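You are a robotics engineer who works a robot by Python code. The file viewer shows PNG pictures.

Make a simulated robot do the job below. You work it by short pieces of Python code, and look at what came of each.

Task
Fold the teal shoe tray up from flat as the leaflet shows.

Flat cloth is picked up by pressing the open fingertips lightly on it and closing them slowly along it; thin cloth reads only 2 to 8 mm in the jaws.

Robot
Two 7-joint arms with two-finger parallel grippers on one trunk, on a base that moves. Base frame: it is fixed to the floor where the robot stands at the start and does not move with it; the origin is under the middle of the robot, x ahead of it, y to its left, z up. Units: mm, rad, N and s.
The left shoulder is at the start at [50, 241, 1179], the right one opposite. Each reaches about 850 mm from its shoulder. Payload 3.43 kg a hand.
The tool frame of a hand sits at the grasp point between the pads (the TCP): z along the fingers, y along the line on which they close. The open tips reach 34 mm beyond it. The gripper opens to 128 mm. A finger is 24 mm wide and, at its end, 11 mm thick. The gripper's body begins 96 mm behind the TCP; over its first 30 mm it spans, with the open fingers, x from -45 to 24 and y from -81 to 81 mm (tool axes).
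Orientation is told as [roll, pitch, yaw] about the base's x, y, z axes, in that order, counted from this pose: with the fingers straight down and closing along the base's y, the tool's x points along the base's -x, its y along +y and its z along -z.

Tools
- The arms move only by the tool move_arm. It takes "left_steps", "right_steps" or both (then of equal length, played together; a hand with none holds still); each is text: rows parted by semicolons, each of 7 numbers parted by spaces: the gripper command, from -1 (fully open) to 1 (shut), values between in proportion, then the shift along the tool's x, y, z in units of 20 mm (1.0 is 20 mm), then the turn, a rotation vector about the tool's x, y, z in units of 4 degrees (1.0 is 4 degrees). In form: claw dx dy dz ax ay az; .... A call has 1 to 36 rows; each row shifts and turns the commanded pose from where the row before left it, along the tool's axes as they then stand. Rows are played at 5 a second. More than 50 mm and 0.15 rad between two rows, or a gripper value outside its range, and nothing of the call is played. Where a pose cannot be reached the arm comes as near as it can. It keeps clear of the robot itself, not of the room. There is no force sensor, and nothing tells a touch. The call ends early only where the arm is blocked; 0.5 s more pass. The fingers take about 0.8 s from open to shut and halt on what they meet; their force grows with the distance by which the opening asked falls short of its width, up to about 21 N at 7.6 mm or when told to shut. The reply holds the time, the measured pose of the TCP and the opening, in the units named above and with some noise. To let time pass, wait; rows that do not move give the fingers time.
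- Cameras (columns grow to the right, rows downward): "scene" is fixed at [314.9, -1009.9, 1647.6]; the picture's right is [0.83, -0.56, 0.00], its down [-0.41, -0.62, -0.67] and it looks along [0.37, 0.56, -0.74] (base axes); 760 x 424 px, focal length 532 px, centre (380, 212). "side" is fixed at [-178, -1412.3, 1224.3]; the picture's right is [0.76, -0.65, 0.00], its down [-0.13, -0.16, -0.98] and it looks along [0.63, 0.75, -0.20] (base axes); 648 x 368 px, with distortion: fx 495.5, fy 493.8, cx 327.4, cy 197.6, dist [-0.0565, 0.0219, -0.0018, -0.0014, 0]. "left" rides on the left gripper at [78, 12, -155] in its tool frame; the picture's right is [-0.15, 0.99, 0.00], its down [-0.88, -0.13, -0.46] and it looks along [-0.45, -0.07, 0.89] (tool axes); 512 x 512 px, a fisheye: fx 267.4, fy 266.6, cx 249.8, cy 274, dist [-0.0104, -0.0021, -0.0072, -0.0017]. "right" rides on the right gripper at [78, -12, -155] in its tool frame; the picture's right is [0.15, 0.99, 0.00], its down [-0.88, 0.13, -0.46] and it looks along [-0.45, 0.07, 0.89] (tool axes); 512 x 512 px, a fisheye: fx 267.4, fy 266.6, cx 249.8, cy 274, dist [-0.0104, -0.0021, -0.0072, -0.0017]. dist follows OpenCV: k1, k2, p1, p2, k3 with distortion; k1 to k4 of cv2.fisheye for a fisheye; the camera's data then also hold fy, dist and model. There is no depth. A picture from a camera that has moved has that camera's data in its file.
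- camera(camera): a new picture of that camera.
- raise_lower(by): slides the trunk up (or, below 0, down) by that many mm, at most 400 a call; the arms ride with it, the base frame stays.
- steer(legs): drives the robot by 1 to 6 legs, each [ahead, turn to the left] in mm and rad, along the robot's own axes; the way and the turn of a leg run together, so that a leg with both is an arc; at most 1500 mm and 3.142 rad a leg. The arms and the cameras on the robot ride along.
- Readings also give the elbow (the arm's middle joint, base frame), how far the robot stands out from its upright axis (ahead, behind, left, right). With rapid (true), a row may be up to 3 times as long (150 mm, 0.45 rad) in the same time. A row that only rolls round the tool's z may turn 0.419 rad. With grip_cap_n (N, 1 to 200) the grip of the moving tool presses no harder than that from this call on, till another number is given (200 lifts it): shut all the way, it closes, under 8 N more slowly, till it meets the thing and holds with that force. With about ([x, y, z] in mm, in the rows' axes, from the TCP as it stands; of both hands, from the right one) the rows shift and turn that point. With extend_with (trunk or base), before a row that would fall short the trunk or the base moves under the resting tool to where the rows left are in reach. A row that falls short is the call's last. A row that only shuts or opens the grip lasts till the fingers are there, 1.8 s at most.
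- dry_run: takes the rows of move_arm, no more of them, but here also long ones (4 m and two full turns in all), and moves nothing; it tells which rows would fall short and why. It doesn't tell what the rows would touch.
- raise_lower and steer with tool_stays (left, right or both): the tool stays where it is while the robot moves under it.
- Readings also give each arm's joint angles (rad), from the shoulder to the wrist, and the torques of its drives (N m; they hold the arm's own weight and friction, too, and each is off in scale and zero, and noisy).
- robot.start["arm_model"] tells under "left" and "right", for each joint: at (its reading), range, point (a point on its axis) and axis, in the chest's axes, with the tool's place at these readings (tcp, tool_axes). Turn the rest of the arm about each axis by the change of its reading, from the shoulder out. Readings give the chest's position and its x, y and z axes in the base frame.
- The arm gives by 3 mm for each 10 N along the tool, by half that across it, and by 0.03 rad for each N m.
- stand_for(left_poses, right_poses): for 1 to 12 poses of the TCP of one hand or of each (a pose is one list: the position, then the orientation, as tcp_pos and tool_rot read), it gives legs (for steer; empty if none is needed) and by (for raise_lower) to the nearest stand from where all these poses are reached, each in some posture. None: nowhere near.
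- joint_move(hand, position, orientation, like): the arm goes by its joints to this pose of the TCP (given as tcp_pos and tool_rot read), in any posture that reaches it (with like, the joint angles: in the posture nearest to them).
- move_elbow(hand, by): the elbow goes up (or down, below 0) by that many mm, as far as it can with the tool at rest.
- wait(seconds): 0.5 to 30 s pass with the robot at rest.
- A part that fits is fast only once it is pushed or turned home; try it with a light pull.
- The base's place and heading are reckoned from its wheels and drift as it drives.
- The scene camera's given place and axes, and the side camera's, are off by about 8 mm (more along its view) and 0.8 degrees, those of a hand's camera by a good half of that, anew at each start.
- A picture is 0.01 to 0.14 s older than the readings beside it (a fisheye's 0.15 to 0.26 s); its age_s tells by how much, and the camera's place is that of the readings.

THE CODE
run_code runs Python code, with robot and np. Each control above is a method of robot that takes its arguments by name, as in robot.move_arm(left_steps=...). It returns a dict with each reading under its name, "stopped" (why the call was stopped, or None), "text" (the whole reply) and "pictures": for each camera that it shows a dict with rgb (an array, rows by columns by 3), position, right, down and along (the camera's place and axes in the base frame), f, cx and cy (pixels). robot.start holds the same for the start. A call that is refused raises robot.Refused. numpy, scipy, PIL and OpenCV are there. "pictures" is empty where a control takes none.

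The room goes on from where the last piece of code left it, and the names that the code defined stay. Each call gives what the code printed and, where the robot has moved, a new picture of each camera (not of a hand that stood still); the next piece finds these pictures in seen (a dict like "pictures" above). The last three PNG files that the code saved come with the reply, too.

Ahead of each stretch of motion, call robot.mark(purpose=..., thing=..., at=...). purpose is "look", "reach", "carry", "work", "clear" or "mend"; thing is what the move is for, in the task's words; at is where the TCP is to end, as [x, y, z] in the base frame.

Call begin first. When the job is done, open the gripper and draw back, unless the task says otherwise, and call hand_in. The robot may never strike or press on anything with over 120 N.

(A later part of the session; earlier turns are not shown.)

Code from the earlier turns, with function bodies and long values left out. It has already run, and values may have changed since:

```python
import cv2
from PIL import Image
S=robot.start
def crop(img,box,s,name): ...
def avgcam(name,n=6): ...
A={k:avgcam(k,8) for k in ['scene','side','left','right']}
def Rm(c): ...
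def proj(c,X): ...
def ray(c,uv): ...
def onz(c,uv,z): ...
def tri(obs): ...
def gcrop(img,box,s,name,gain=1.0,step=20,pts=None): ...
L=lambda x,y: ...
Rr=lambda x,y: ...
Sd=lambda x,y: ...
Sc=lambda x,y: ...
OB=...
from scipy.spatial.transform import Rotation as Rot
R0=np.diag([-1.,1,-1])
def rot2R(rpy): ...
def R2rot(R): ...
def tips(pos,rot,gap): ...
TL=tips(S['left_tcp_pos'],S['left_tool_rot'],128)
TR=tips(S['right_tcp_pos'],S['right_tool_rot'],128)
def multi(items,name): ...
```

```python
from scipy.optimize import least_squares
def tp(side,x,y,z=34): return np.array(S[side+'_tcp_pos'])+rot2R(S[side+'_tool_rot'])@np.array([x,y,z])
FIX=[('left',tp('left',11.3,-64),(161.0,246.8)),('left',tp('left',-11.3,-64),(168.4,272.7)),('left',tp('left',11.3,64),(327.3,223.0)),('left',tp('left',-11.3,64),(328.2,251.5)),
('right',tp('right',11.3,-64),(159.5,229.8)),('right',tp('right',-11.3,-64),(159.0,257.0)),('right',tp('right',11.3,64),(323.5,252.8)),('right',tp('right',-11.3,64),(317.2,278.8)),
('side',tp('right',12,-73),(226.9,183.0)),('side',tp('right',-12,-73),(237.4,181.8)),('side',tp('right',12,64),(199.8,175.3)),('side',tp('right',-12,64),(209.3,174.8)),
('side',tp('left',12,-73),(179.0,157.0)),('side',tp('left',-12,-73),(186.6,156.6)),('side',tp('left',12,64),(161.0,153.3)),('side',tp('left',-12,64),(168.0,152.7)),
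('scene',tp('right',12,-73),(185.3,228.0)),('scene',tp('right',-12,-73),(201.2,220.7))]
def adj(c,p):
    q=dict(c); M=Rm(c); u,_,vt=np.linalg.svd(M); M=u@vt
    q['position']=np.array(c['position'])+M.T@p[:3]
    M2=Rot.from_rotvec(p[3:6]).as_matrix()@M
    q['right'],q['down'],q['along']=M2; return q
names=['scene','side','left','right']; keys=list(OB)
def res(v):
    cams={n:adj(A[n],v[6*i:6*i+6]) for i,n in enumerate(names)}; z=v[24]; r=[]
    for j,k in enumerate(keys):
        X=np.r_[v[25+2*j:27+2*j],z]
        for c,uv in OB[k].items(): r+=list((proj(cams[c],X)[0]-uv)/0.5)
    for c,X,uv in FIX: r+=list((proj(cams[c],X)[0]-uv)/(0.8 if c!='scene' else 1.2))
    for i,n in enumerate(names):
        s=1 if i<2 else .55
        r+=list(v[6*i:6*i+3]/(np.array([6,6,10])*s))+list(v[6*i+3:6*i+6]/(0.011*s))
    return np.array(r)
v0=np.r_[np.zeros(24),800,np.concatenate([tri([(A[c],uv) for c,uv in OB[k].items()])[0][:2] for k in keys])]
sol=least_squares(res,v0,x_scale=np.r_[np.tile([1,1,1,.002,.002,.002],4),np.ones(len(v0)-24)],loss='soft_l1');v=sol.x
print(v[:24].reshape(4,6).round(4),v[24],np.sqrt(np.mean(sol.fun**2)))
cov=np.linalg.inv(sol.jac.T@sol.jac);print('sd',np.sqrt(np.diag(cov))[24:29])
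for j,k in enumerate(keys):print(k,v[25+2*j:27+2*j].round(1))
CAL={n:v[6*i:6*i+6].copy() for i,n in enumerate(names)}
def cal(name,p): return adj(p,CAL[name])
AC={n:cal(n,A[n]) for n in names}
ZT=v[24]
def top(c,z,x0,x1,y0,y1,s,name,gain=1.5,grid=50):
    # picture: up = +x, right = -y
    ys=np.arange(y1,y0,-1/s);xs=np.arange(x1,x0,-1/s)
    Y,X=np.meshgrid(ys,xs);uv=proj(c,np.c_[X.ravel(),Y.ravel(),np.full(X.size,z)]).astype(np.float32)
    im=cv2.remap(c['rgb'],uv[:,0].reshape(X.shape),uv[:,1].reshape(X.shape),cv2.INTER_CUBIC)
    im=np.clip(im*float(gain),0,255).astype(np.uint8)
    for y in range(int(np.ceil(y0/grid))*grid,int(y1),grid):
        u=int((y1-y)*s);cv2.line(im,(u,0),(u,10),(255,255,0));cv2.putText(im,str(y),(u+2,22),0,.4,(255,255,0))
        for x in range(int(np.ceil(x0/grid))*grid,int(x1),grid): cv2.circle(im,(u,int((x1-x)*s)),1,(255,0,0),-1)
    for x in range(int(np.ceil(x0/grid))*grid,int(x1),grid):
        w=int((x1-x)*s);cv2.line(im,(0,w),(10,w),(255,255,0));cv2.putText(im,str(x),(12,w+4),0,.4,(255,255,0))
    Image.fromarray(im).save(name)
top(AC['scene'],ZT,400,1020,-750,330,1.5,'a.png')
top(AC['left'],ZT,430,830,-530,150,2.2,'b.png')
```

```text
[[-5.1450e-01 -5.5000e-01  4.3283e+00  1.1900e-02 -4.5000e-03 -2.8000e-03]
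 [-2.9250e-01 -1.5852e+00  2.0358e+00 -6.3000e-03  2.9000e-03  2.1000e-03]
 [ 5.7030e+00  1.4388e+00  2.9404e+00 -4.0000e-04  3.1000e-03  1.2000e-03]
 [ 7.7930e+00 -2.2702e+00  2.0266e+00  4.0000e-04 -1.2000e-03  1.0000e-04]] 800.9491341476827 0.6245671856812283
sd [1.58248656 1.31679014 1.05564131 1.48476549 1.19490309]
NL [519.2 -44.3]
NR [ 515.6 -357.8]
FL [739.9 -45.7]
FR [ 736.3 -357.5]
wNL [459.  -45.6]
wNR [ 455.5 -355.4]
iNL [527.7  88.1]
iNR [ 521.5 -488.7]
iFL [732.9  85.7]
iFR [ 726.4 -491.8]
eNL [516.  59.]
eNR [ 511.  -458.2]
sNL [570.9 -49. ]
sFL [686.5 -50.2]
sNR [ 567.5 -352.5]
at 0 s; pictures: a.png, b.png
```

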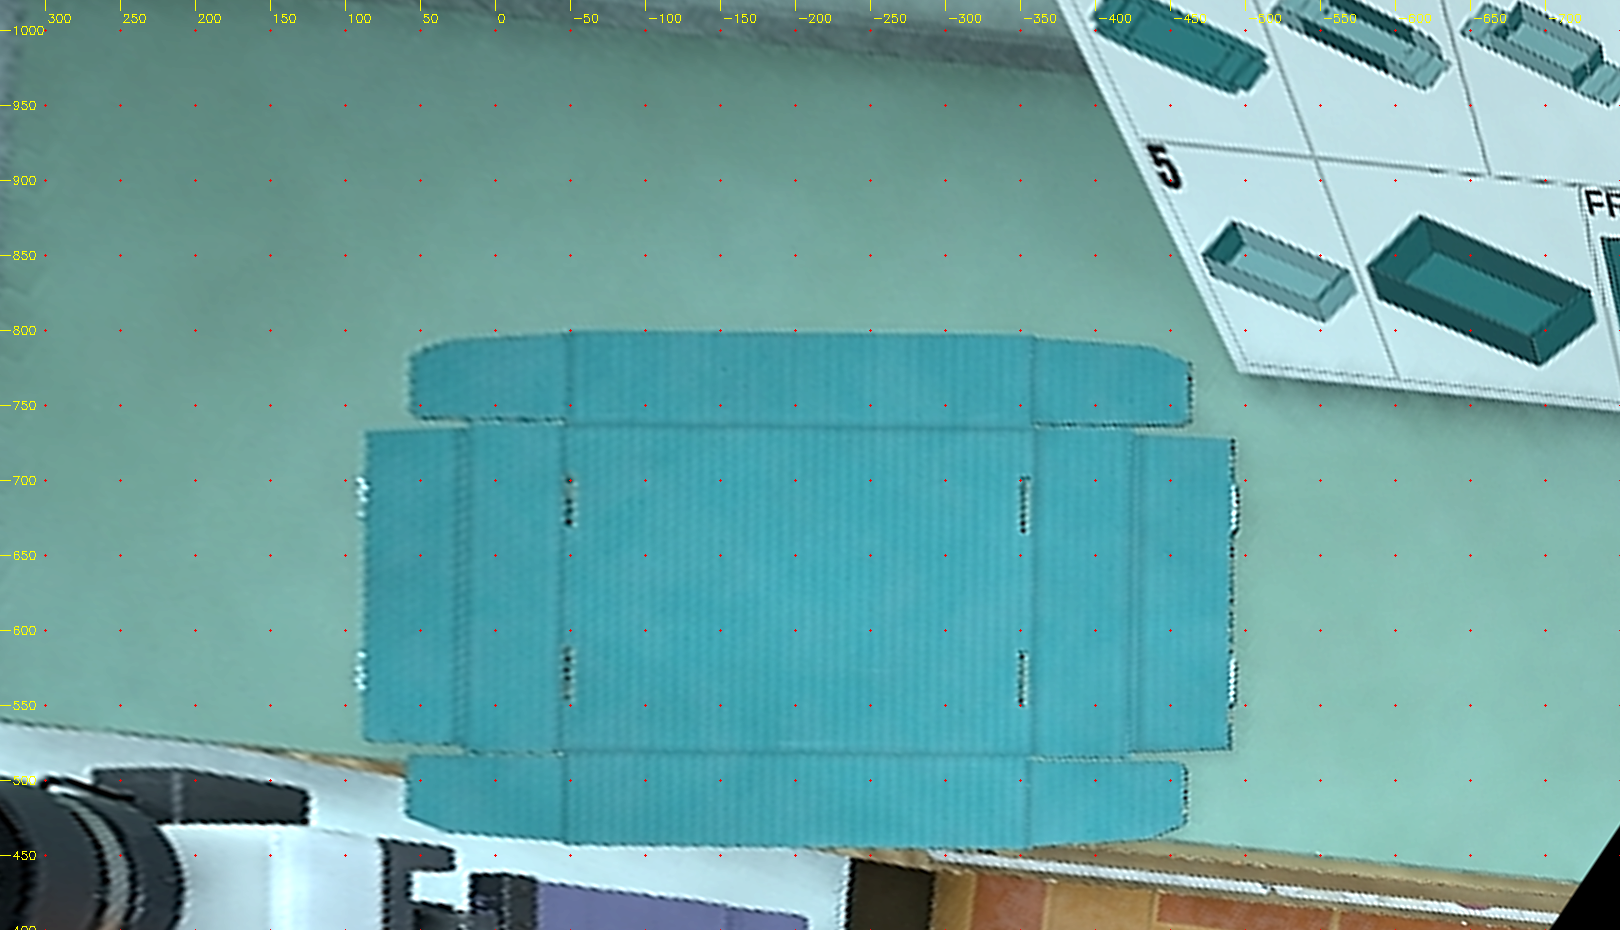

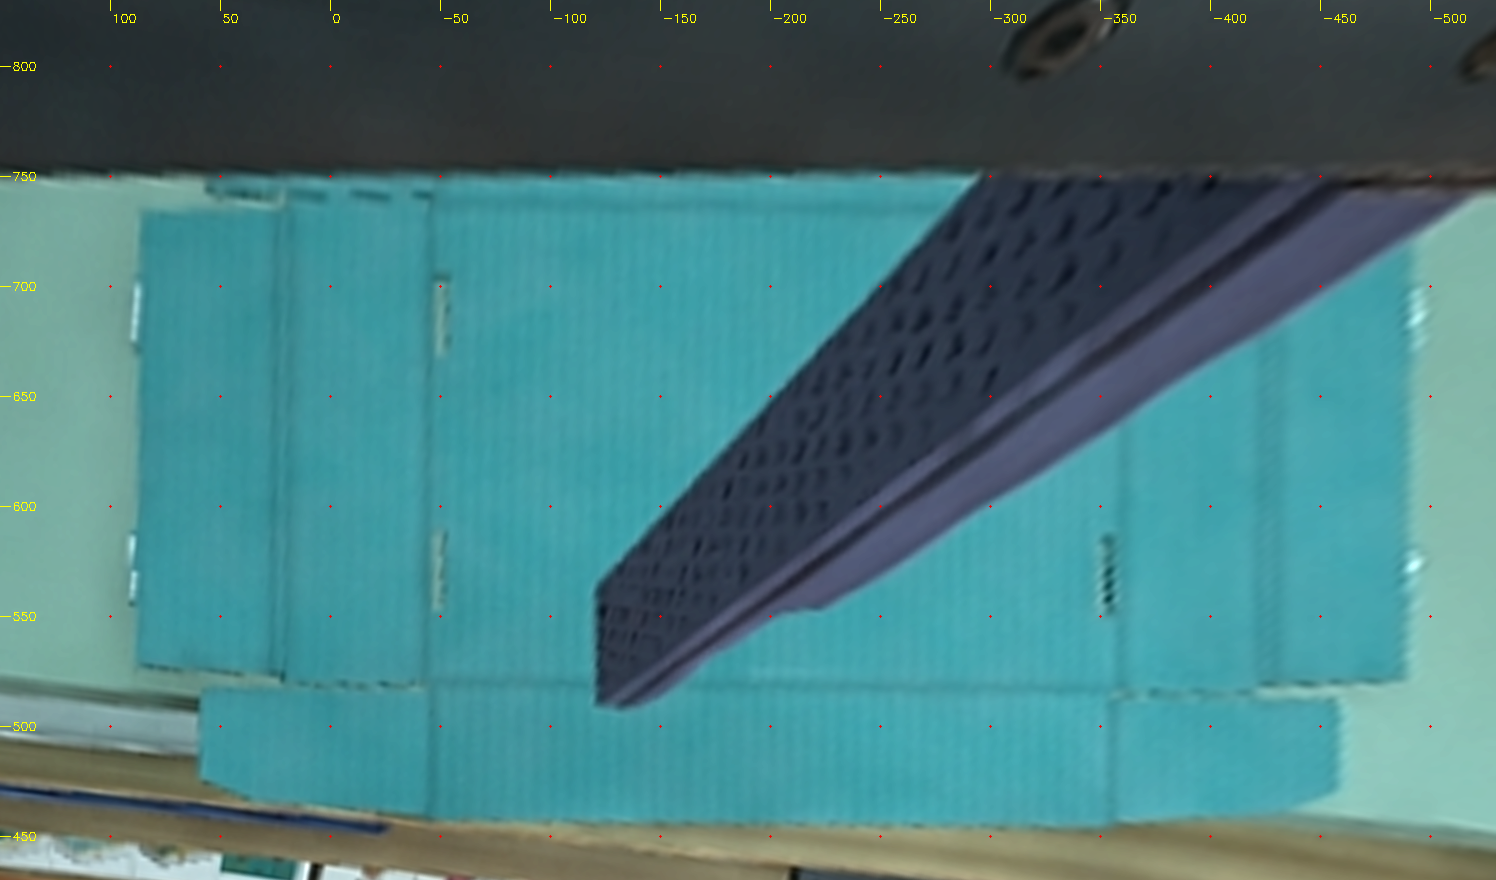

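```python
gcrop(A['left']['rgb'],(90,0,330,130),5,'a.png',1.6)
gcrop(A['right']['rgb'],(270,0,510,180),5,'b.png',1.4)
gcrop(A['scene']['rgb'],(0,180,260,424),4,'t1.png',1.6)
gcrop(A['side']['rgb'],(0,0,260,368),3,'t2.png',1.8)
multi(['t1.png','t2.png'],'c.png')
import os
os.remove('t1.png');os.remove('t2.png')
```

```text
at 0 s; pictures: a.png, b.png, c.png
```

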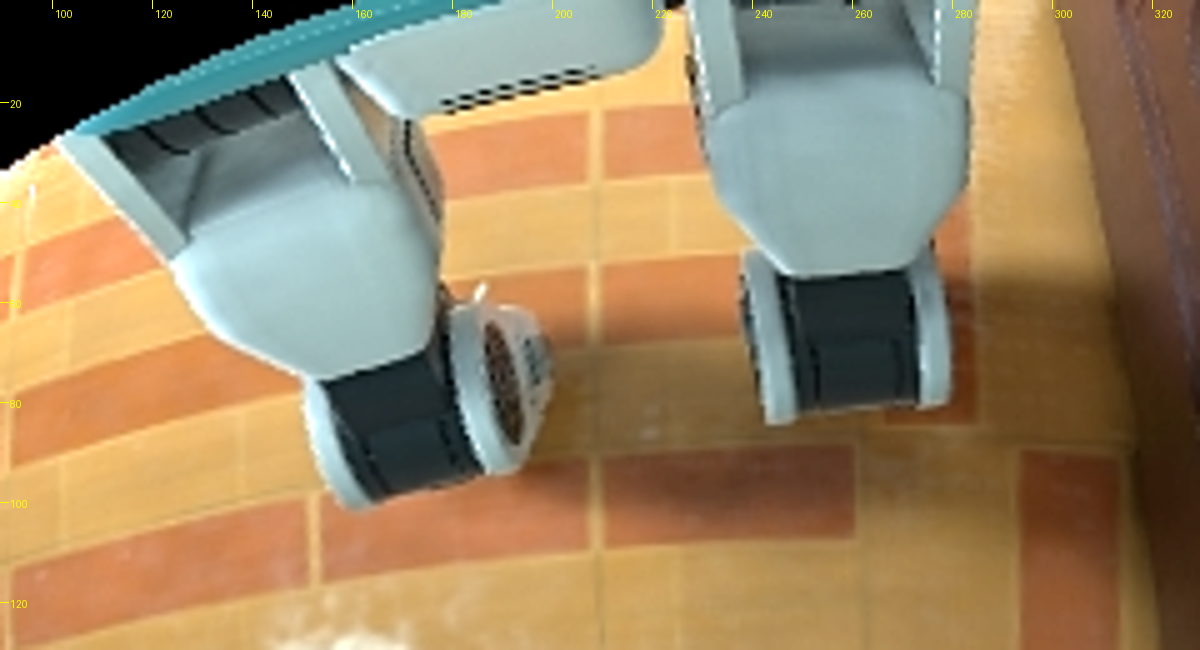

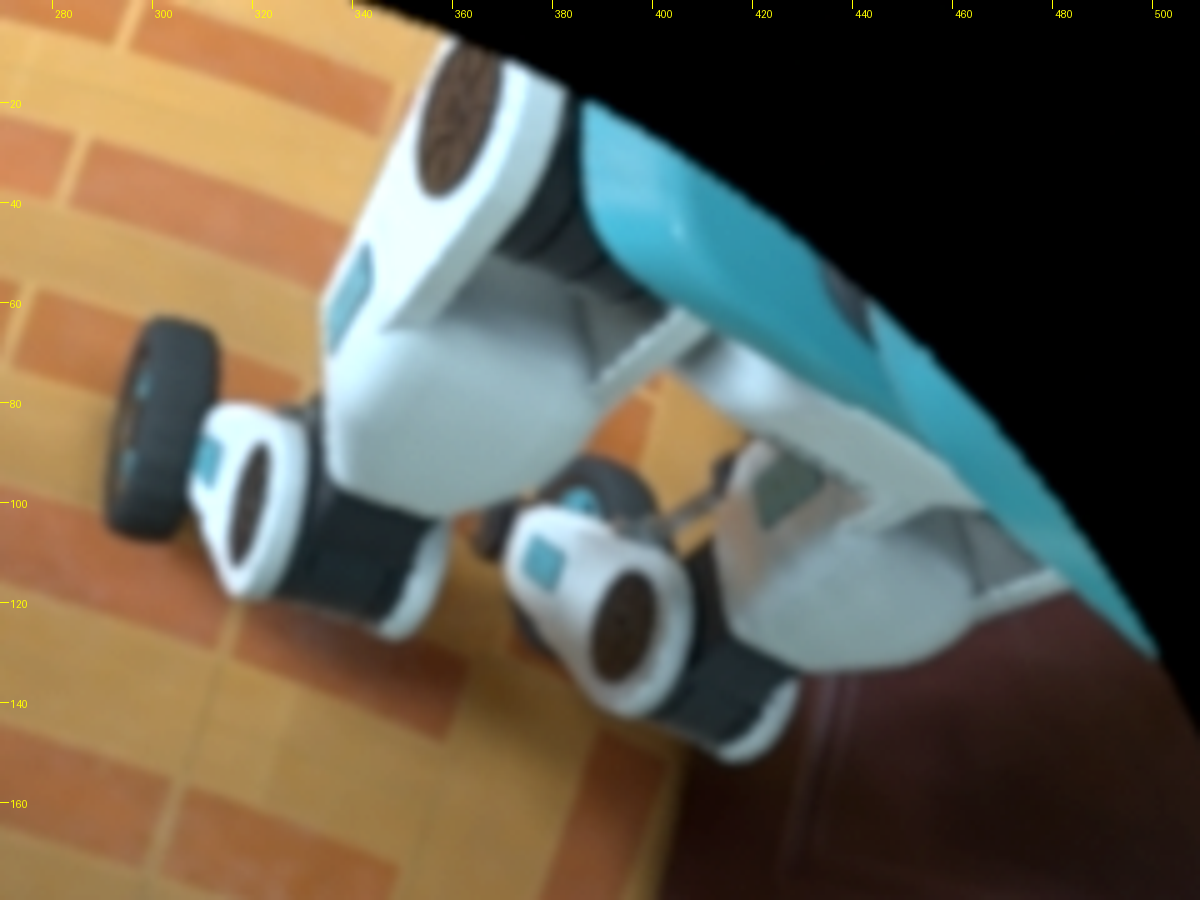

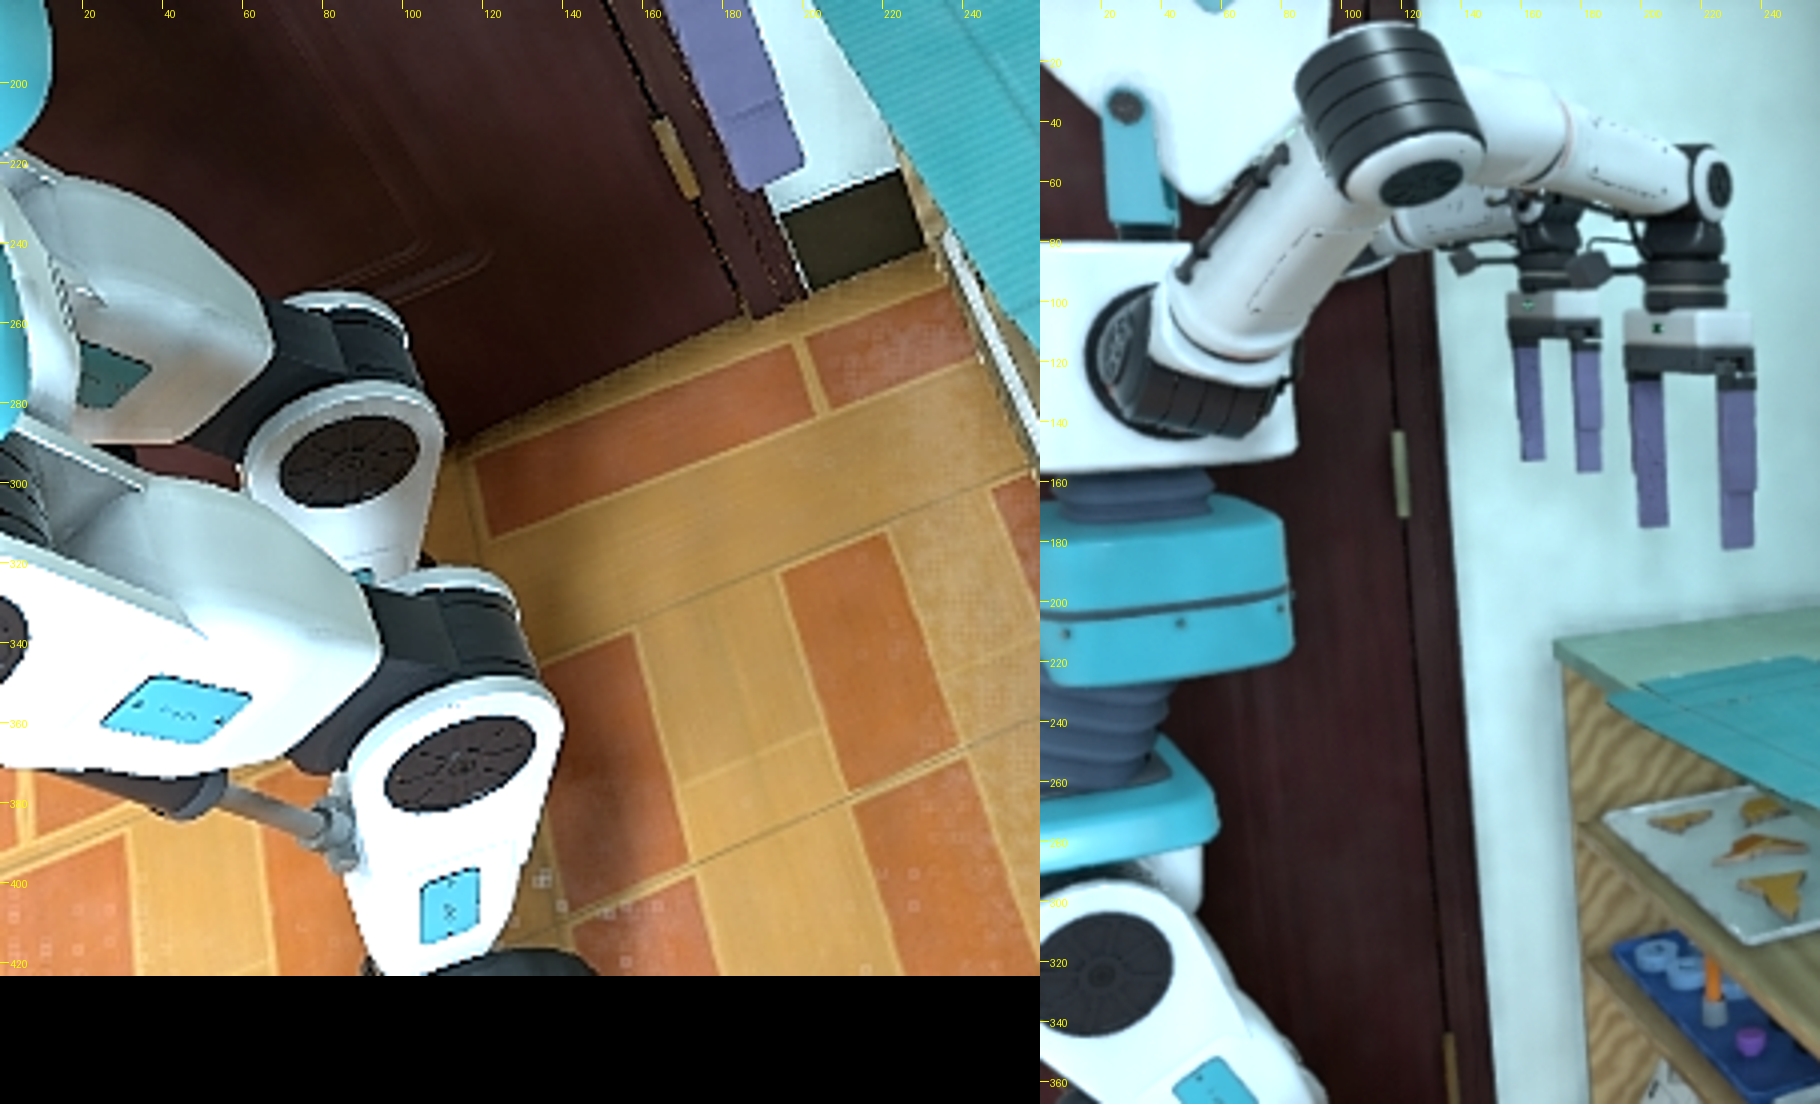

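```python
# knee hubs
print('R knee outer hub',tri([(AC['scene'],(461/4,180+765/4)),(AC['right'],(270+250/5,505/5))]))
print('L knee inner hub',tri([(AC['scene'],(350/4,180+462/4)),(AC['right'],(270+624/5,627/5))]))
print('table corner NL',onz(AC['scene'],(172,69),799),onz(AC['left'],(414,233),799),onz(AC['side'],(170.5,213),799))
print('table corner FL',onz(AC['scene'],(338,24),799))
print('table corner FR',onz(AC['scene'],(667,386),799), 'NR',onz(AC['side'],(408,359),799),onz(AC['right'],(5,204),799))
print('leaflet', onz(AC['scene'],(425,235),799),onz(AC['scene'],(565,418),799), tri([(AC['scene'],(508,110)),(AC['side'],(419,157.5))]))
print('door/floor',onz(AC['scene'],(113,290),0),onz(AC['scene'],(200,255),0),onz(AC['scene'],(231,242),0))
print('wheel',onz(AC['right'],(298,95),100))
print('chest box right-front edge', onz(AC['side'],(84,215),900))
for p in [(84,198),(85,148),(59,272)]:
    d=ray(AC['side'],p)[0];c=AC['side']['position']
    print(p,[ (c+d*(y-c[1])/d[1]).round() for y in (0,100)])
```

```text
R knee outer hub (array([  98.45762568, -176.43573898,  405.12925178]), [array([ 0.9, -0.3]), array([ 0.2, -0.6])])
L knee inner hub (array([ 97.07381419,  91.6605091 , 397.75111566]), [array([ 0.8, -0.1]), array([ 0.3, -0.5])])
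table corner NL [[549.4058932  362.18175347 799.        ]] [[545.09970607 368.12228899 799.        ]] [[542.22248541 358.09642096 799.        ]]
table corner FL [[1053.60123553  311.83763563  799.        ]]
table corner FR [[ 910.52334825 -972.75679653  799.        ]] NR [[ 410.04399922 -925.15378868  799.        ]] [[ 410.99030251 -906.13967934  799.        ]]
leaflet [[ 773.16189966 -496.70215575  799.        ]] [[ 732.2292335  -915.46371947  799.        ]] (array([ 922.76621968, -511.82580965, 1060.8104123 ]), [array([-0.1, -0. ]), array([0.1, 0. ])])
door/floor [[107.42621358 415.47740887   0.        ]] [[429.16089548 389.35529763   0.        ]] [[5.53445433e+02 3.81792220e+02 2.27373675e-13]]
wheel [[  25.7120025  -201.90468652  100.        ]]
chest box right-front edge [[170.02558232  71.3437286  900.        ]]
(84, 198) [array([158.,   0., 962.]), array([181., 100., 944.])]
(85, 148) [array([ 172.,    0., 1096.]), array([ 197.,  100., 1087.])]
(59, 272) [array([ 76.,   0., 770.]), array([ 94., 100., 738.])]
at 0 s; pictures: none, as the robot has not moved
```

```python
from scipy.interpolate import PchipInterpolator, CubicHermiteSpline
D=dict(a=109.0,b=156.5,h=61.3,ear=103.5,eb=154.8,ho=63.0,br=6.5,hi=62.5,wo=107.5,wi=103.0)
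BOX=dict(x=628.6,y=-201.0,z=801.0,psi=-0.011)   # z: top face of the floor
def Rz(t): return Rot.from_rotvec([0,0,t]).as_matrix()
def Ry(t): return Rot.from_rotvec([0,t,0]).as_matrix()
def Rx(t): return Rot.from_rotvec([t,0,0]).as_matrix()
def W(X,Y,Z=0,B=None):
    B=B or BOX; return np.array([B['x'],B['y'],B['z']])+Rz(B['psi'])@np.array([X,Y,Z],float)
def toB(p,B=None):
    B=B or BOX; return (np.asarray(p,float)-np.array([B['x'],B['y'],B['z']]))@Rz(B['psi'])
ANG=dict(N=0,F=0,NL=0,NR=0,FL=0,FR=0,L=0,R=0,L1=0,L2=0,R1=0,R2=0)
def panels(ang=None):
    g={k:np.radians(x) for k,x in (ang or ANG).items()}; a,b,h=D['a'],D['b'],D['h']; out={}
    out['floor']=np.array([[-a,-b,0],[a,-b,0],[a,b,0],[-a,b,0]],float)
    for w,sx in(('N',-1),('F',1)):
        u=np.array([sx*np.cos(g[w]),0,np.sin(g[w])]); n=np.array([-sx*np.sin(g[w]),0,np.cos(g[w])]); o=np.array([sx*a,0,0]); e=np.array([0,1.,0]); eb=D['eb']
        out[w]=np.array([o-eb*e,o+eb*e,o+eb*e+h*u,o-eb*e+h*u])
        for s,sy in(('L',1),('R',-1)):
            d=sy*e*np.cos(g[w+s])+n*np.sin(g[w+s]); q=o+sy*eb*e; E=D['ear']
            out[w+s]=np.array([q+2*u,q+E*d+3.5*u,q+E*d+45*u,q+(E-24)*d+55*u,q+(h-2)*u])
    for s,sy in(('L',1),('R',-1)):
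        dv=lambda t:np.array([0,sy*np.cos(t),np.sin(t)]); ex=np.array([1.,0,0])
        p0=np.array([0,sy*b,0]);p1=p0+D['ho']*dv(g[s]);p2=p1+D['br']*dv(g[s]+g[s+'1']);d3=dv(g[s]+g[s+'1']+g[s+'2']);p3=p2+D['hi']*d3
        out[s]=np.array([p0-D['wo']*ex,p0+D['wo']*ex,p1+D['wo']*ex,p1-D['wo']*ex])
        out[s+'i']=np.array([p2-(D['wi']+2)*ex,p2+(D['wi']+2)*ex,p3+D['wi']*ex,p3-D['wi']*ex])
        for k,sx in(('a',-1),('b',1)):
            out[s+'t'+k]=np.array([p3+sx*41*ex,p3+sx*75*ex,p3+sx*73*ex+3.5*d3,p3+sx*43*ex+3.5*d3])
            out[s+'s'+k]=np.array([[sx*40,sy*(b-3.5),0],[sx*76,sy*(b-3.5),0],[sx*76,sy*(b-7.5),0],[sx*40,sy*(b-7.5),0]])
    return out
def draw(c,box,s,gain=1.5,ang=None,wire=True,B=None,pts=None,step=20,only=None):
    im=np.clip(c['rgb'].astype(np.float32)*gain,0,255).astype(np.uint8)[box[1]:box[3],box[0]:box[2]]
    im=cv2.resize(im,None,fx=s,fy=s,interpolation=cv2.INTER_CUBIC)
    f=lambda uv:((uv-np.array(box[:2])+.5)*s-.5)
    if wire:
        for k,pl in panels(ang).items():
            if only and k not in only: continue
            for i in range(len(pl)):
                p,q=pl[i],pl[(i+1)%len(pl)]; n=max(2,int(np.linalg.norm(p-q)/5)+1)
                X=np.array([W(*(p+(q-p)*t),B=B) for t in np.linspace(0,1,n)])
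                for u in f(proj(c,X)):
                    if np.all(np.abs(u)<5000): cv2.circle(im,(int(round(u[0]*8)),int(round(u[1]*8))),8,(255,40,0),-1,cv2.LINE_AA,3)
    if pts is not None:
        for u in f(proj(c,pts)): cv2.circle(im,(int(u[0]),int(u[1])),3,(255,255,0),-1)
    if step:
        for u in range((box[0]//step+1)*step,box[2],step):
            X=int((u-box[0]+.5)*s);cv2.line(im,(X,0),(X,7),(255,255,0));cv2.putText(im,str(u),(X+2,18),0,.35,(255,255,0))
        for w in range((box[1]//step+1)*step,box[3],step):
            Y=int((w-box[1]+.5)*s);cv2.line(im,(0,Y),(7,Y),(255,255,0));cv2.putText(im,str(w),(9,Y+4),0,.35,(255,255,0))
    return im
def save(name,*ims):
    H=max(i.shape[0] for i in ims)
    Image.fromarray(np.concatenate([np.pad(i,((0,H-i.shape[0]),(0,4),(0,0))) for i in ims],1)).save(name)
save('a.png',draw(AC['scene'],(170,80,440,310),5))
save('b.png',draw(AC['left'],(20,190,320,360),5))
# ---- motion helpers
CMD={s:[np.array(S[s+'_tcp_pos'],float),rot2R(S[s+'_tool_rot']),128.] for s in('left','right')}
def keys2poses(side,keys):
    """keys: (row, p, R, gap); smooth path from the commanded pose"""
    p0,Ra,g0=CMD[side]; ts=[0]+[k[0] for k in keys]
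    V=[np.r_[p0,0,0,0,g0]]
    for k in keys: V.append(np.r_[k[1],Rot.from_matrix(k[2]@Ra.T).as_rotvec(),k[3]])
    V=np.array(V); ts=np.array(ts,float)
    dV=PchipInterpolator(ts,V).derivative()(ts) if len(ts)>2 else np.zeros_like(V)
    dV[0]=0.4*(V[1]-V[0])/(ts[1]-ts[0]); dV[-1]=0.3*(V[-1]-V[-2])/(ts[-1]-ts[-2])
    f=CubicHermiteSpline(ts,V,dV)
    return [(x[:3],Rot.from_rotvec(x[3:6]).as_matrix()@Ra,float(np.clip(x[6],0,128))) for x in f(np.arange(1,int(ts[-1])+1))]
def rows(start,poses):
    p,R=start[0],start[1];out=[]
    for q,Q,g in poses:
        d=R.T@(q-p);w=Rot.from_matrix(R.T@Q).as_rotvec()
        assert np.linalg.norm(d)<49.9 and np.linalg.norm(w)<0.1499,(len(out),np.linalg.norm(d),np.linalg.norm(w))
        out.append(' '.join('%.4f'%x for x in np.r_[np.clip(1-g/64,-1,1),d/20,w/np.radians(4)]));p,R=q,Q
    return '; '.join(out)
def prep(left,right):
    n=max(len(left or []),len(right or []));kw={};PP={}
    for s,ps in(('left',left),('right',right)):
        if ps: ps=list(ps)+[ps[-1]]*(n-len(ps));PP[s]=ps;kw[s+'_steps']=rows(CMD[s],ps)
    return kw,PP
def dry(left=None,right=None):
    kw,_=prep(left,right);r=robot.dry_run(**kw);print(r['text']);return r
def report(r):
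    for s in('left','right'):
        if s+'_tcp_pos' not in r: continue
        p=np.array(r[s+'_tcp_pos']);R=rot2R(r[s+'_tool_rot'])
        print(s,'tcp',p,'rot',r[s+'_tool_rot'],'gap',r[s+'_finger_gap'],'| err',(p-CMD[s][0]).round(1),Rot.from_matrix(R@CMD[s][1].T).as_rotvec().round(3),'| tip(box)',toB(p+34*R[:,2]).round(1))
        print('    q',r[s+'_joint angles'],'tau',r[s+'_joint torques'],'elbow',r[s+'_elbow'])
    print('t',r['time'],'stopped',r['stopped'],'chest',r.get('chest position'))
def go(left=None,right=None,**k):
    global LAST
    kw,PP=prep(left,right);r=robot.move_arm(**kw,**k);LAST=r
    for s,ps in PP.items(): CMD[s]=list(ps[-1])
    report(r)
    if r['stopped']: print(r['text'])
    return r
def ori(yaw=0,fwd=0,side=0):
    """fingers down, yawed; then the tips leaned to +X by fwd and to +Y by side (deg, box axes)"""
    return Rz(BOX['psi'])@Rx(np.radians(side))@Ry(-np.radians(fwd))@Rz(np.radians(yaw))@R0
def at(pt,R,loc=(0,0,34)):
    return W(*pt)-R@np.array(loc,float)
print(ori(0,30)[:,2],ori(0,0,30)[:,2])
r=robot.camera(camera='left');print(r['text'])
```

```text
[ 0.49996975 -0.00549989 -0.8660254 ] [ 0.00549989  0.49996975 -0.8660254 ]
taken
at 0 s; pictures: a.png, b.png
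```

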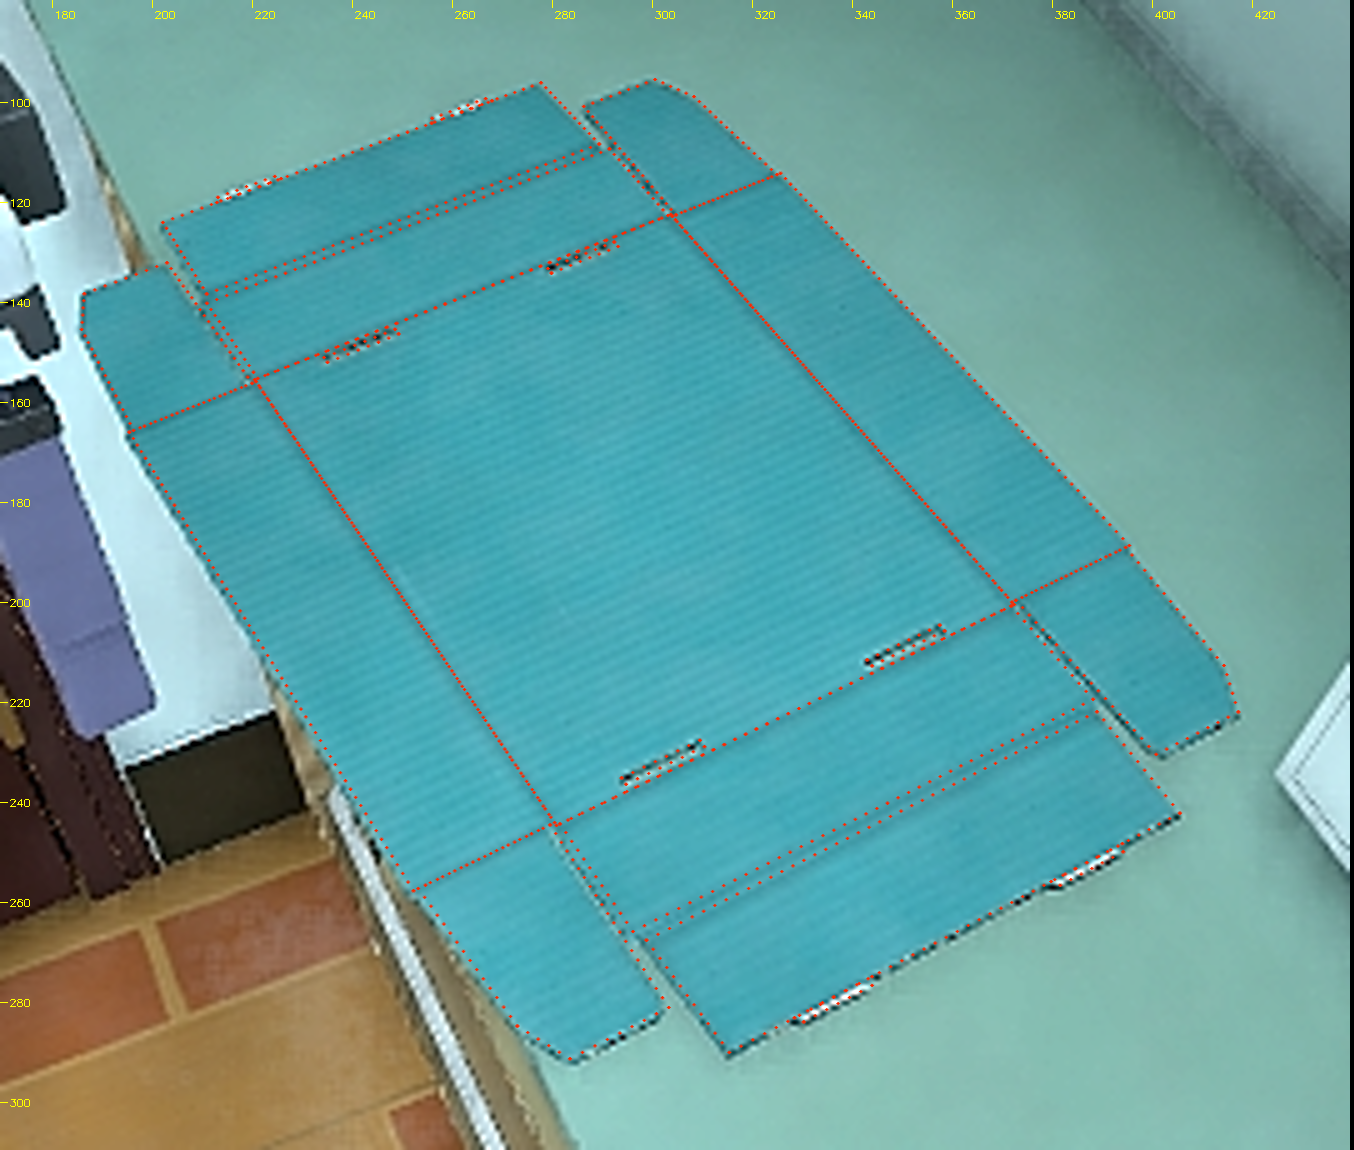

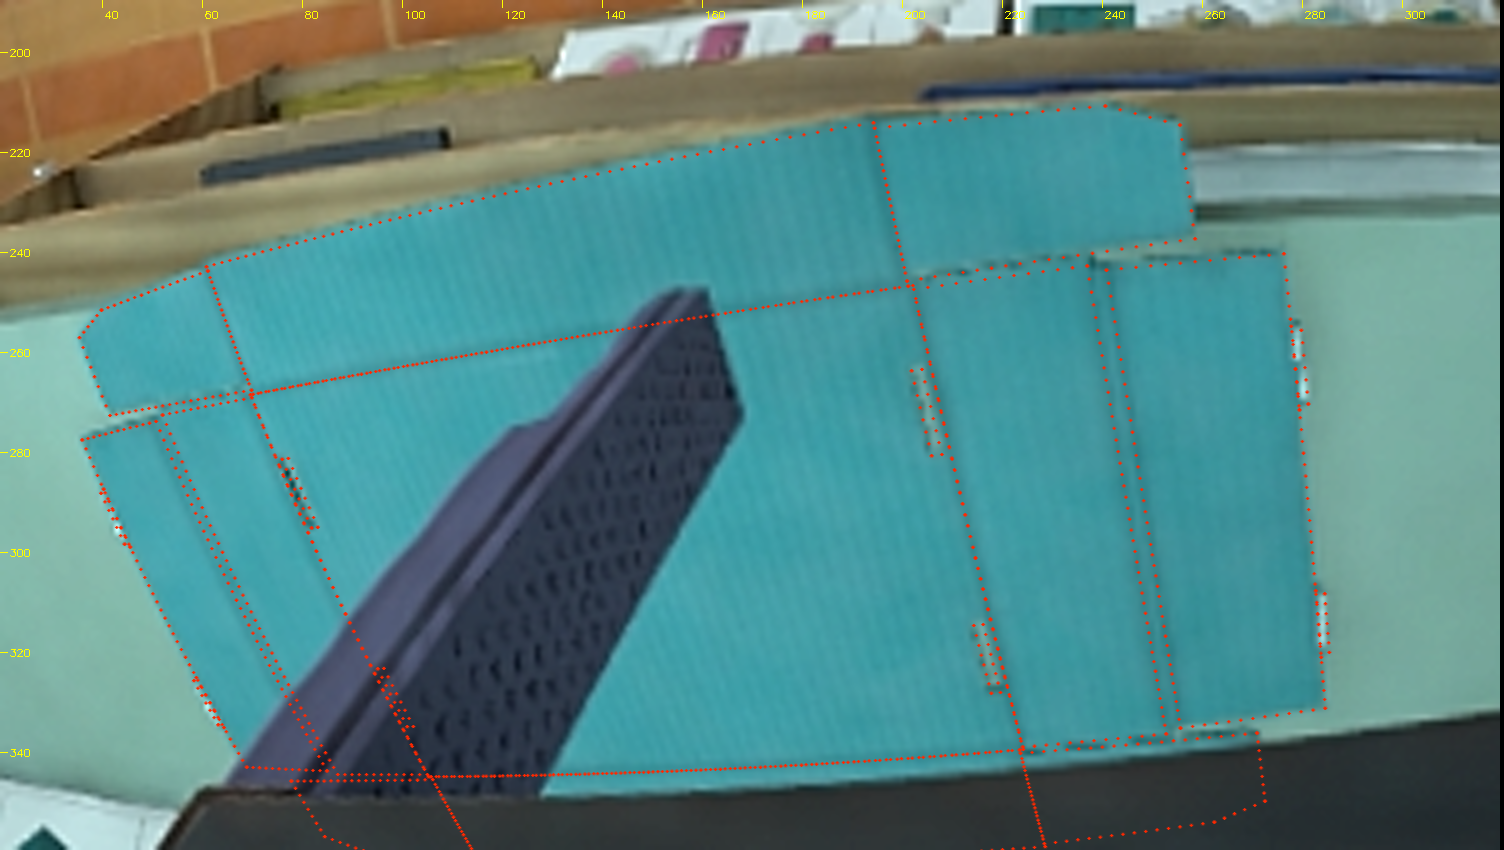

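```python
RH=ori(0,0); RL=ori(0,35); YA=118
FC=(-12,0,34)   # front corner of the fingertips
zl=np.array([np.sin(np.radians(35)),0,-np.cos(np.radians(35))])
def nearpt(th):
    t=np.radians(th); u=np.array([-np.cos(t),0,np.sin(t)]); n=np.array([np.sin(t),0,np.cos(t)])
    o=np.array([-D['a'],YA,-1.])
    if th<=55: return o+62.5*u-1.0*n+zl*np.interp(th,[0,55],[16,13])
    return o+49.5*u-1.0*n
appR=keys2poses('right',[(7,at((-90,-95,130),RH),RH,128),(12,at((-25,-70,25),RH),RH,128)])
appL=keys2poses('left',[(8,at((-205,160,95),ori(0,26),FC),ori(0,26),30),(12,at((-192,YA,15),RL,FC),RL,0)])
foldL=[(at((-186,YA,-8),RL,FC),RL,0),(at((-176,YA,-17),RL,FC),RL,0)]+[(at(nearpt(t),RL,FC),RL,0) for t in range(0,121,10)]
dry(appL+foldL,appR+[(at((-25,-70,-3.5),RH),RH,128)])
```

```text
right hand would fall short: row 9, 10, 11, 12, 13 (row 9: joint 1, 2 at its end (1 is at the shoulder); short by 19.0 mm and 0.0 rad; another posture of the arm reaches the last pose; with extend_with the robot looks for a place from which the rows are in reach)
at 0 s; pictures: scene, side
```

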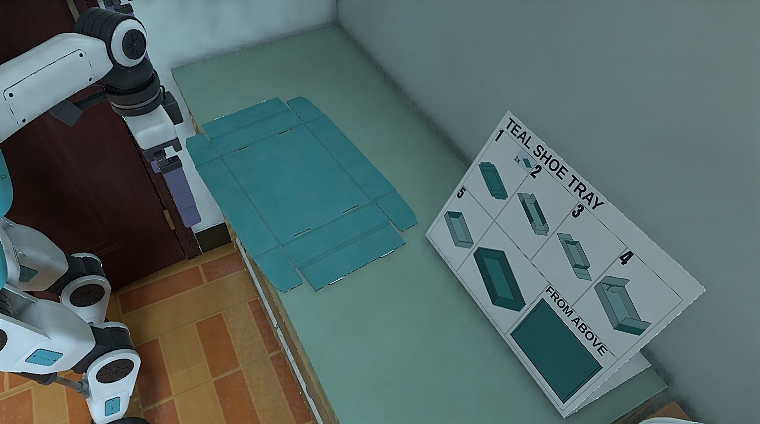

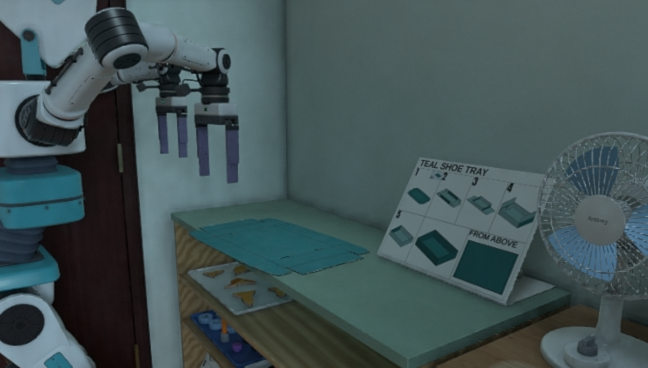

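```python
AM=S['arm_model']
def fk(side,q,full=False):
    m=AM[side];R=np.eye(3);t=np.zeros(3);pts=[];axs=[]
    for i in range(7):
        ax=R@np.array(m['axis'][i]);ax/=np.linalg.norm(ax);p=R@np.array(m['point'][i])+t;pts.append(p);axs.append(ax)
        Q=Rot.from_rotvec(ax*(q[i]-m['at'][i])).as_matrix();R=Q@R;t=Q@(t-p)+p
    P_=R@np.array(m['tcp'])+t;RR=R@np.array(m['tool_axes']).T
    return (P_,RR,np.array(pts),np.array(axs)) if full else (P_,RR)
def ik(side,p,R,q0,wc=0.0,it=60):
    rg=np.array(AM[side]['range']);q=np.array(q0,float);mid=rg.mean(1)
    for k in range(it):
        P_,RR,pts,axs=fk(side,q,True)
        e=np.r_[(p-P_)/300,Rot.from_matrix(R@RR.T).as_rotvec()]
        J=np.r_[np.cross(axs,P_-pts).T/300,axs.T]
        Ji=J.T@np.linalg.inv(J@J.T+1e-3*np.eye(6))
        dq=Ji@e+(np.eye(7)-Ji@J)@(wc*(mid-q)/(rg[:,1]-rg[:,0])*(k<it-10))
        dq*=min(1,0.3/max(1e-9,np.abs(dq).max()));q=np.clip(q+dq,rg[:,0],rg[:,1])
        if wc==0 and np.linalg.norm(e)<1e-4:break
    return q,np.linalg.norm(e[:3])*300,np.linalg.norm(e[3:])
CH=np.array([0,0,1179.5])
rng=np.random.default_rng(0)
def allsol(side,p,R,n=40):
    rg=np.array(AM[side]['range']);out=[]
    for i in range(n):
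        q,e,er=ik(side,p,R,rng.uniform(rg[:,0],rg[:,1]))
        if e<1 and er<.01: out.append((q,fk(side,q,True)[2][3]))
    out.sort(key=lambda x:x[1][2])
    for q,el in out: print(q.round(2),el.round())
print('hold');allsol('right',at((-25,-70,25),RH)-CH,RH,30)
print('now');allsol('right',CMD['right'][0]-CH,CMD['right'][1],30)
```

```text
hold
[ 0.95  0.05  0.02  0.96  0.02 -1.91 -0.03] [ 313. -257. -164.]
[ 1.06 -0.25  0.67  0.96 -0.71 -1.79 -0.36] [ 322. -177. -135.]
[ 1.04  0.35 -0.62  0.96 -2.42  1.79 -2.87] [ 314. -335. -135.]
[ 1.24  0.49 -1.17  0.96 -1.95  1.6  -2.73] [ 319. -371.  -84.]
[ 1.47  0.52 -1.68  0.96 -1.55  1.39 -2.69] [ 327. -378.  -30.]
[ 1.6  -0.38  1.98  0.96 -1.83 -1.27 -0.52] [ 344. -142.    1.]
now
[-1.03  1.85  1.39  2.    1.84 -1.82  0.72] [ 140. -534.   50.]
[ 2.37  1.27 -2.06  2.   -1.25  1.74 -2.44] [ 132. -532.   72.]
[ 2.41  1.26 -2.1   2.    1.9  -1.73  0.7 ] [ 131. -532.   75.]
[ 2.54  1.23 -2.26  2.    1.93 -1.68  0.68] [ 126. -529.   89.]
[ 2.56  1.23 -2.28  2.    1.93 -1.67  0.68] [ 126. -528.   91.]
[-0.44  1.96  0.68  2.   -1.17  1.6  -2.49] [ 120. -523.  111.]
[ 2.62 -0.4   2.36  2.    0.72  1.12  2.15] [ 207. -133.  245.]
[-0.13  2.57 -0.02  2.    2.49 -1.08  0.24] [ 103. -410.  255.]
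[ 2.77 -0.22  2.57  2.    0.45  0.99  2.39] [ 175. -184.  279.]
at 0 s; pictures: none, as the robot has not moved
```

```python
def chk(side,name,pt,R,loc,q0,base=(170,-201)):
    p=at(pt,R,loc)-np.array([base[0],base[1],1179.5])
    q,e,er=ik(side,p,R,q0); pts=fk(side,q,True)[2]
    print(side,name,q.round(2),'err',round(e,1),'elbow',pts[3].round(),'wrist',pts[5].round()); return q
q=np.array(S['left_joint angles'])
print(ori(90)[:,0],ori(90)[:,1])
for n,pt,R,loc in [('near0',(-165,130,-20),ori(90,22),(0,64,34)),('near1',(-85,130,45),ori(90,22),(0,64,34)),('far0',(172,130,-2),ori(90,-2),(0,-64,34)),('far1',(85,130,45),ori(90,-2),(0,-64,34)),
  ('earF',(125,230,20),ori(90),(0,0,34)),('earN',(-125,230,20),ori(90),(0,0,34)),('hold',(0,60,0),ori(90),(0,0,34)),('end0',(0,300,0),ori(90),(0,0,34)),('end1',(0,170,110),ori(90),(0,0,34)),('pinch',(0,153,20),ori(0),(0,0,34))]:
    q=chk('left',n,pt,R,loc,q)
q=np.array([1.4,0.7,-1.4,1.3,-1.7,1.5,-2.6])
for n,pt,R,loc in [('hold',(0,-80,0),ori(0),(0,0,34)),('earF',(125,-230,20),ori(-45),(0,0,34)),('earN',(-125,-230,20),ori(-45),(0,0,34)),('end0',(0,-300,0),ori(-90),(0,0,34)),('end1',(0,-170,110),ori(-90),(0,0,34)),('pinch',(0,-153,20),ori(0),(0,0,34))]:
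    q=chk('right',n,pt,R,loc,q)
q0=np.array(S['right_joint angles']);q1=chk('right','pre',(-10,-85,70),ori(0),(0,0,34),[1.4,0.7,-1.4,1.3,-1.7,1.5,-2.6])
for t in np.linspace(0,1,9):
    P_,RR,pts,_=fk('right',q0+(q1-q0)*t,True);print((P_+[170,-201,1179.5]).round(),RR[:,2].round(2),pts[3].round())
```

```text
[-0.01099978 -0.9999395   0.        ] [-0.9999395   0.01099978  0.        ]
left near0 [ 1.56  0.61 -2.1   2.39 -2.37  1.35  0.38] err 0.0 elbow [313. 406. -14.] wrist [ 253.  132. -124.]
left near1 [ 1.75  0.65 -1.99  2.21 -2.04  1.25  0.09] err 0.0 elbow [305. 414.  39.] wrist [333. 131. -59.]
left far0 [ 1.54  0.27 -1.92  1.03 -1.38  1.27 -0.85] err 0.0 elbow [353. 307. -16.] wrist [ 577.  129. -108.]
left far1 [ 1.7   0.48 -1.94  1.58 -1.42  1.28 -0.54] err 0.0 elbow [332. 369.  28.] wrist [490. 130. -61.]
left earF [ 1.59  0.48 -1.93  1.08 -1.38  1.27 -1.01] err 0.0 elbow [334. 367.  -2.] wrist [586. 229. -88.]
left earN [ 1.76  0.99 -2.12  2.25 -1.75  1.2  -0.32] err 0.0 elbow [233. 491.  24.] wrist [336. 231. -88.]
left hold [ 1.6   0.31 -1.96  1.57 -1.54  1.19 -0.34] err 0.0 elbow [351. 318.   2.] wrist [ 459.   60. -108.]
left end0 [ 1.68  0.92 -2.07  1.71 -1.56  1.15 -0.81] err 0.0 elbow [251. 477.  13.] wrist [ 462.  300. -108.]
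left end1 [ 1.84  0.66 -1.92  1.77 -1.39  1.35 -0.52] err 0.0 elbow [299. 416.  63.] wrist [460. 170.   2.]
left pinch [ 1.65  0.59 -1.95  1.72 -1.56  1.23 -2.04] err 0.0 elbow [318. 398.  13.] wrist [460. 153. -88.]
right hold [ 1.28  0.42 -1.53  1.61 -1.84  1.51 -1.94] err 0.0 elbow [ 329. -350.  -83.] wrist [ 458.  -80. -108.]
right earF [ 1.32  0.52 -1.41  1.12 -1.78  1.51 -1.76] err 0.0 elbow [ 320. -379.  -65.] wrist [ 581. -231.  -88.]
right earN [ 1.16  1.06 -1.46  2.27 -1.88  1.51 -1.14] err 0.0 elbow [ 207. -501.  -65.] wrist [ 331. -229.  -89.]
right end0 [ 1.17  0.98 -1.38  1.74 -1.81  1.46 -0.81] err 0.0 elbow [ 224. -489.  -70.] wrist [ 455. -300. -108.]
right end1 [ 1.37  0.68 -1.3   1.79 -1.7   1.74 -0.48] err 0.0 elbow [ 299. -421.  -46.] wrist [ 457. -170.    1.]
right pinch [ 1.28  0.64 -1.48  1.73 -1.81  1.53 -2.04] err 0.0 elbow [ 301. -410.  -72.] wrist [ 457. -153.  -88.]
right pre [ 1.38  0.46 -1.46  1.72 -1.73  1.62 -1.89] err 0.0 elbow [ 332. -362.  -51.] wrist [448. -85. -39.]
[ 541. -559. 1074.] [ 0.  0. -1.] [ 111. -508.  148.]
[ 535. -604. 1048.] [ 0.03  0.1  -0.99] [  76. -535.   96.]
[ 534. -615. 1005.] [ 0.04  0.22 -0.97] [  65. -550.   34.]
[ 543. -590.  959.] [ 0.02  0.33 -0.94] [  80. -549.  -27.]
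[ 561. -536.  923.] [-0.03  0.41 -0.91] [ 118. -535.  -76.]
[ 580. -465.  901.] [-0.09  0.42 -0.9 ] [ 171. -507. -106.]
[ 595. -392.  894.] [-0.14  0.35 -0.93] [ 232. -467. -112.]
[ 605. -329.  897.] [-0.12  0.2  -0.97] [ 288. -418.  -92.]
[ 618. -286.  905.] [ 0.  0. -1.] [ 332. -362.  -51.]
at 0 s; pictures: none, as the robot has not moved
```

```python
def endpose(legs,x=0.,y=0.,h=0.):
    for d,t in legs:
        if abs(t)<1e-6: x+=d*np.cos(h);y+=d*np.sin(h)
        else: x+=d/t*(np.sin(h+t)-np.sin(h));y+=-d/t*(np.cos(h+t)-np.cos(h));h+=t
    return np.array([x,y,h])
mk=lambda v:[[30,-v[0]],[v[1],0],[30,v[0]-0.011]]
s=least_squares(lambda v:endpose(mk(v))[:2]-[162,-196],[0.9,200]);legs=[[float(round(a,1)),float(round(b,3))] for a,b in mk(s.x)];print(legs)
robot.mark(purpose='reach',thing='teal shoe tray',at=[600,-150,1089])
r=robot.steer(legs=legs);print(r['text'])
```

```text
[[30.0, -0.987], [202.0, 0.0], [30.0, 0.976]]
time: 6.7
left_tcp_pos: [608.7, -151.0, 1088.3]
left_tool_rot: [-0.001, 0.0, -0.016]
left_finger_gap: 127.9
left_joint angles: [1.969, 0.349, -1.62, 1.59, -1.196, 1.649, -1.894]
left_joint torques: [12.88, 0.14, 5.67, -2.29, 0.05, 0.02, 0.06]
left_elbow: [499.4, 128.6, 1295.1]
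right_tcp_pos: [534.2, -560.1, 1073.7]
right_tool_rot: [0.001, -0.002, -0.019]
right_finger_gap: 128.3
right_joint angles: [-0.278, 2.082, 0.442, 1.991, -1.075, 1.48, -2.559]
right_joint torques: [7.95, 7.45, 5.35, -2.26, 0.03, 0.07, -0.03]
right_elbow: [271.4, -706.0, 1323.8]
trunk travel left (down, up): [-350.0, 51.0]
robot x, y, heading: [172.0, -196.6, -0.017]
stands out: [483.0, 280.0, 386.0, 582.0]
chest position: [169.8, -195.8, 1178.5]
chest axes: [[0.9998, -0.0176, 0.0003], [0.0176, 0.9998, 0.0004], [-0.0003, -0.0003, 1.0]]
at 7 s; pictures: scene, right, left, side
```

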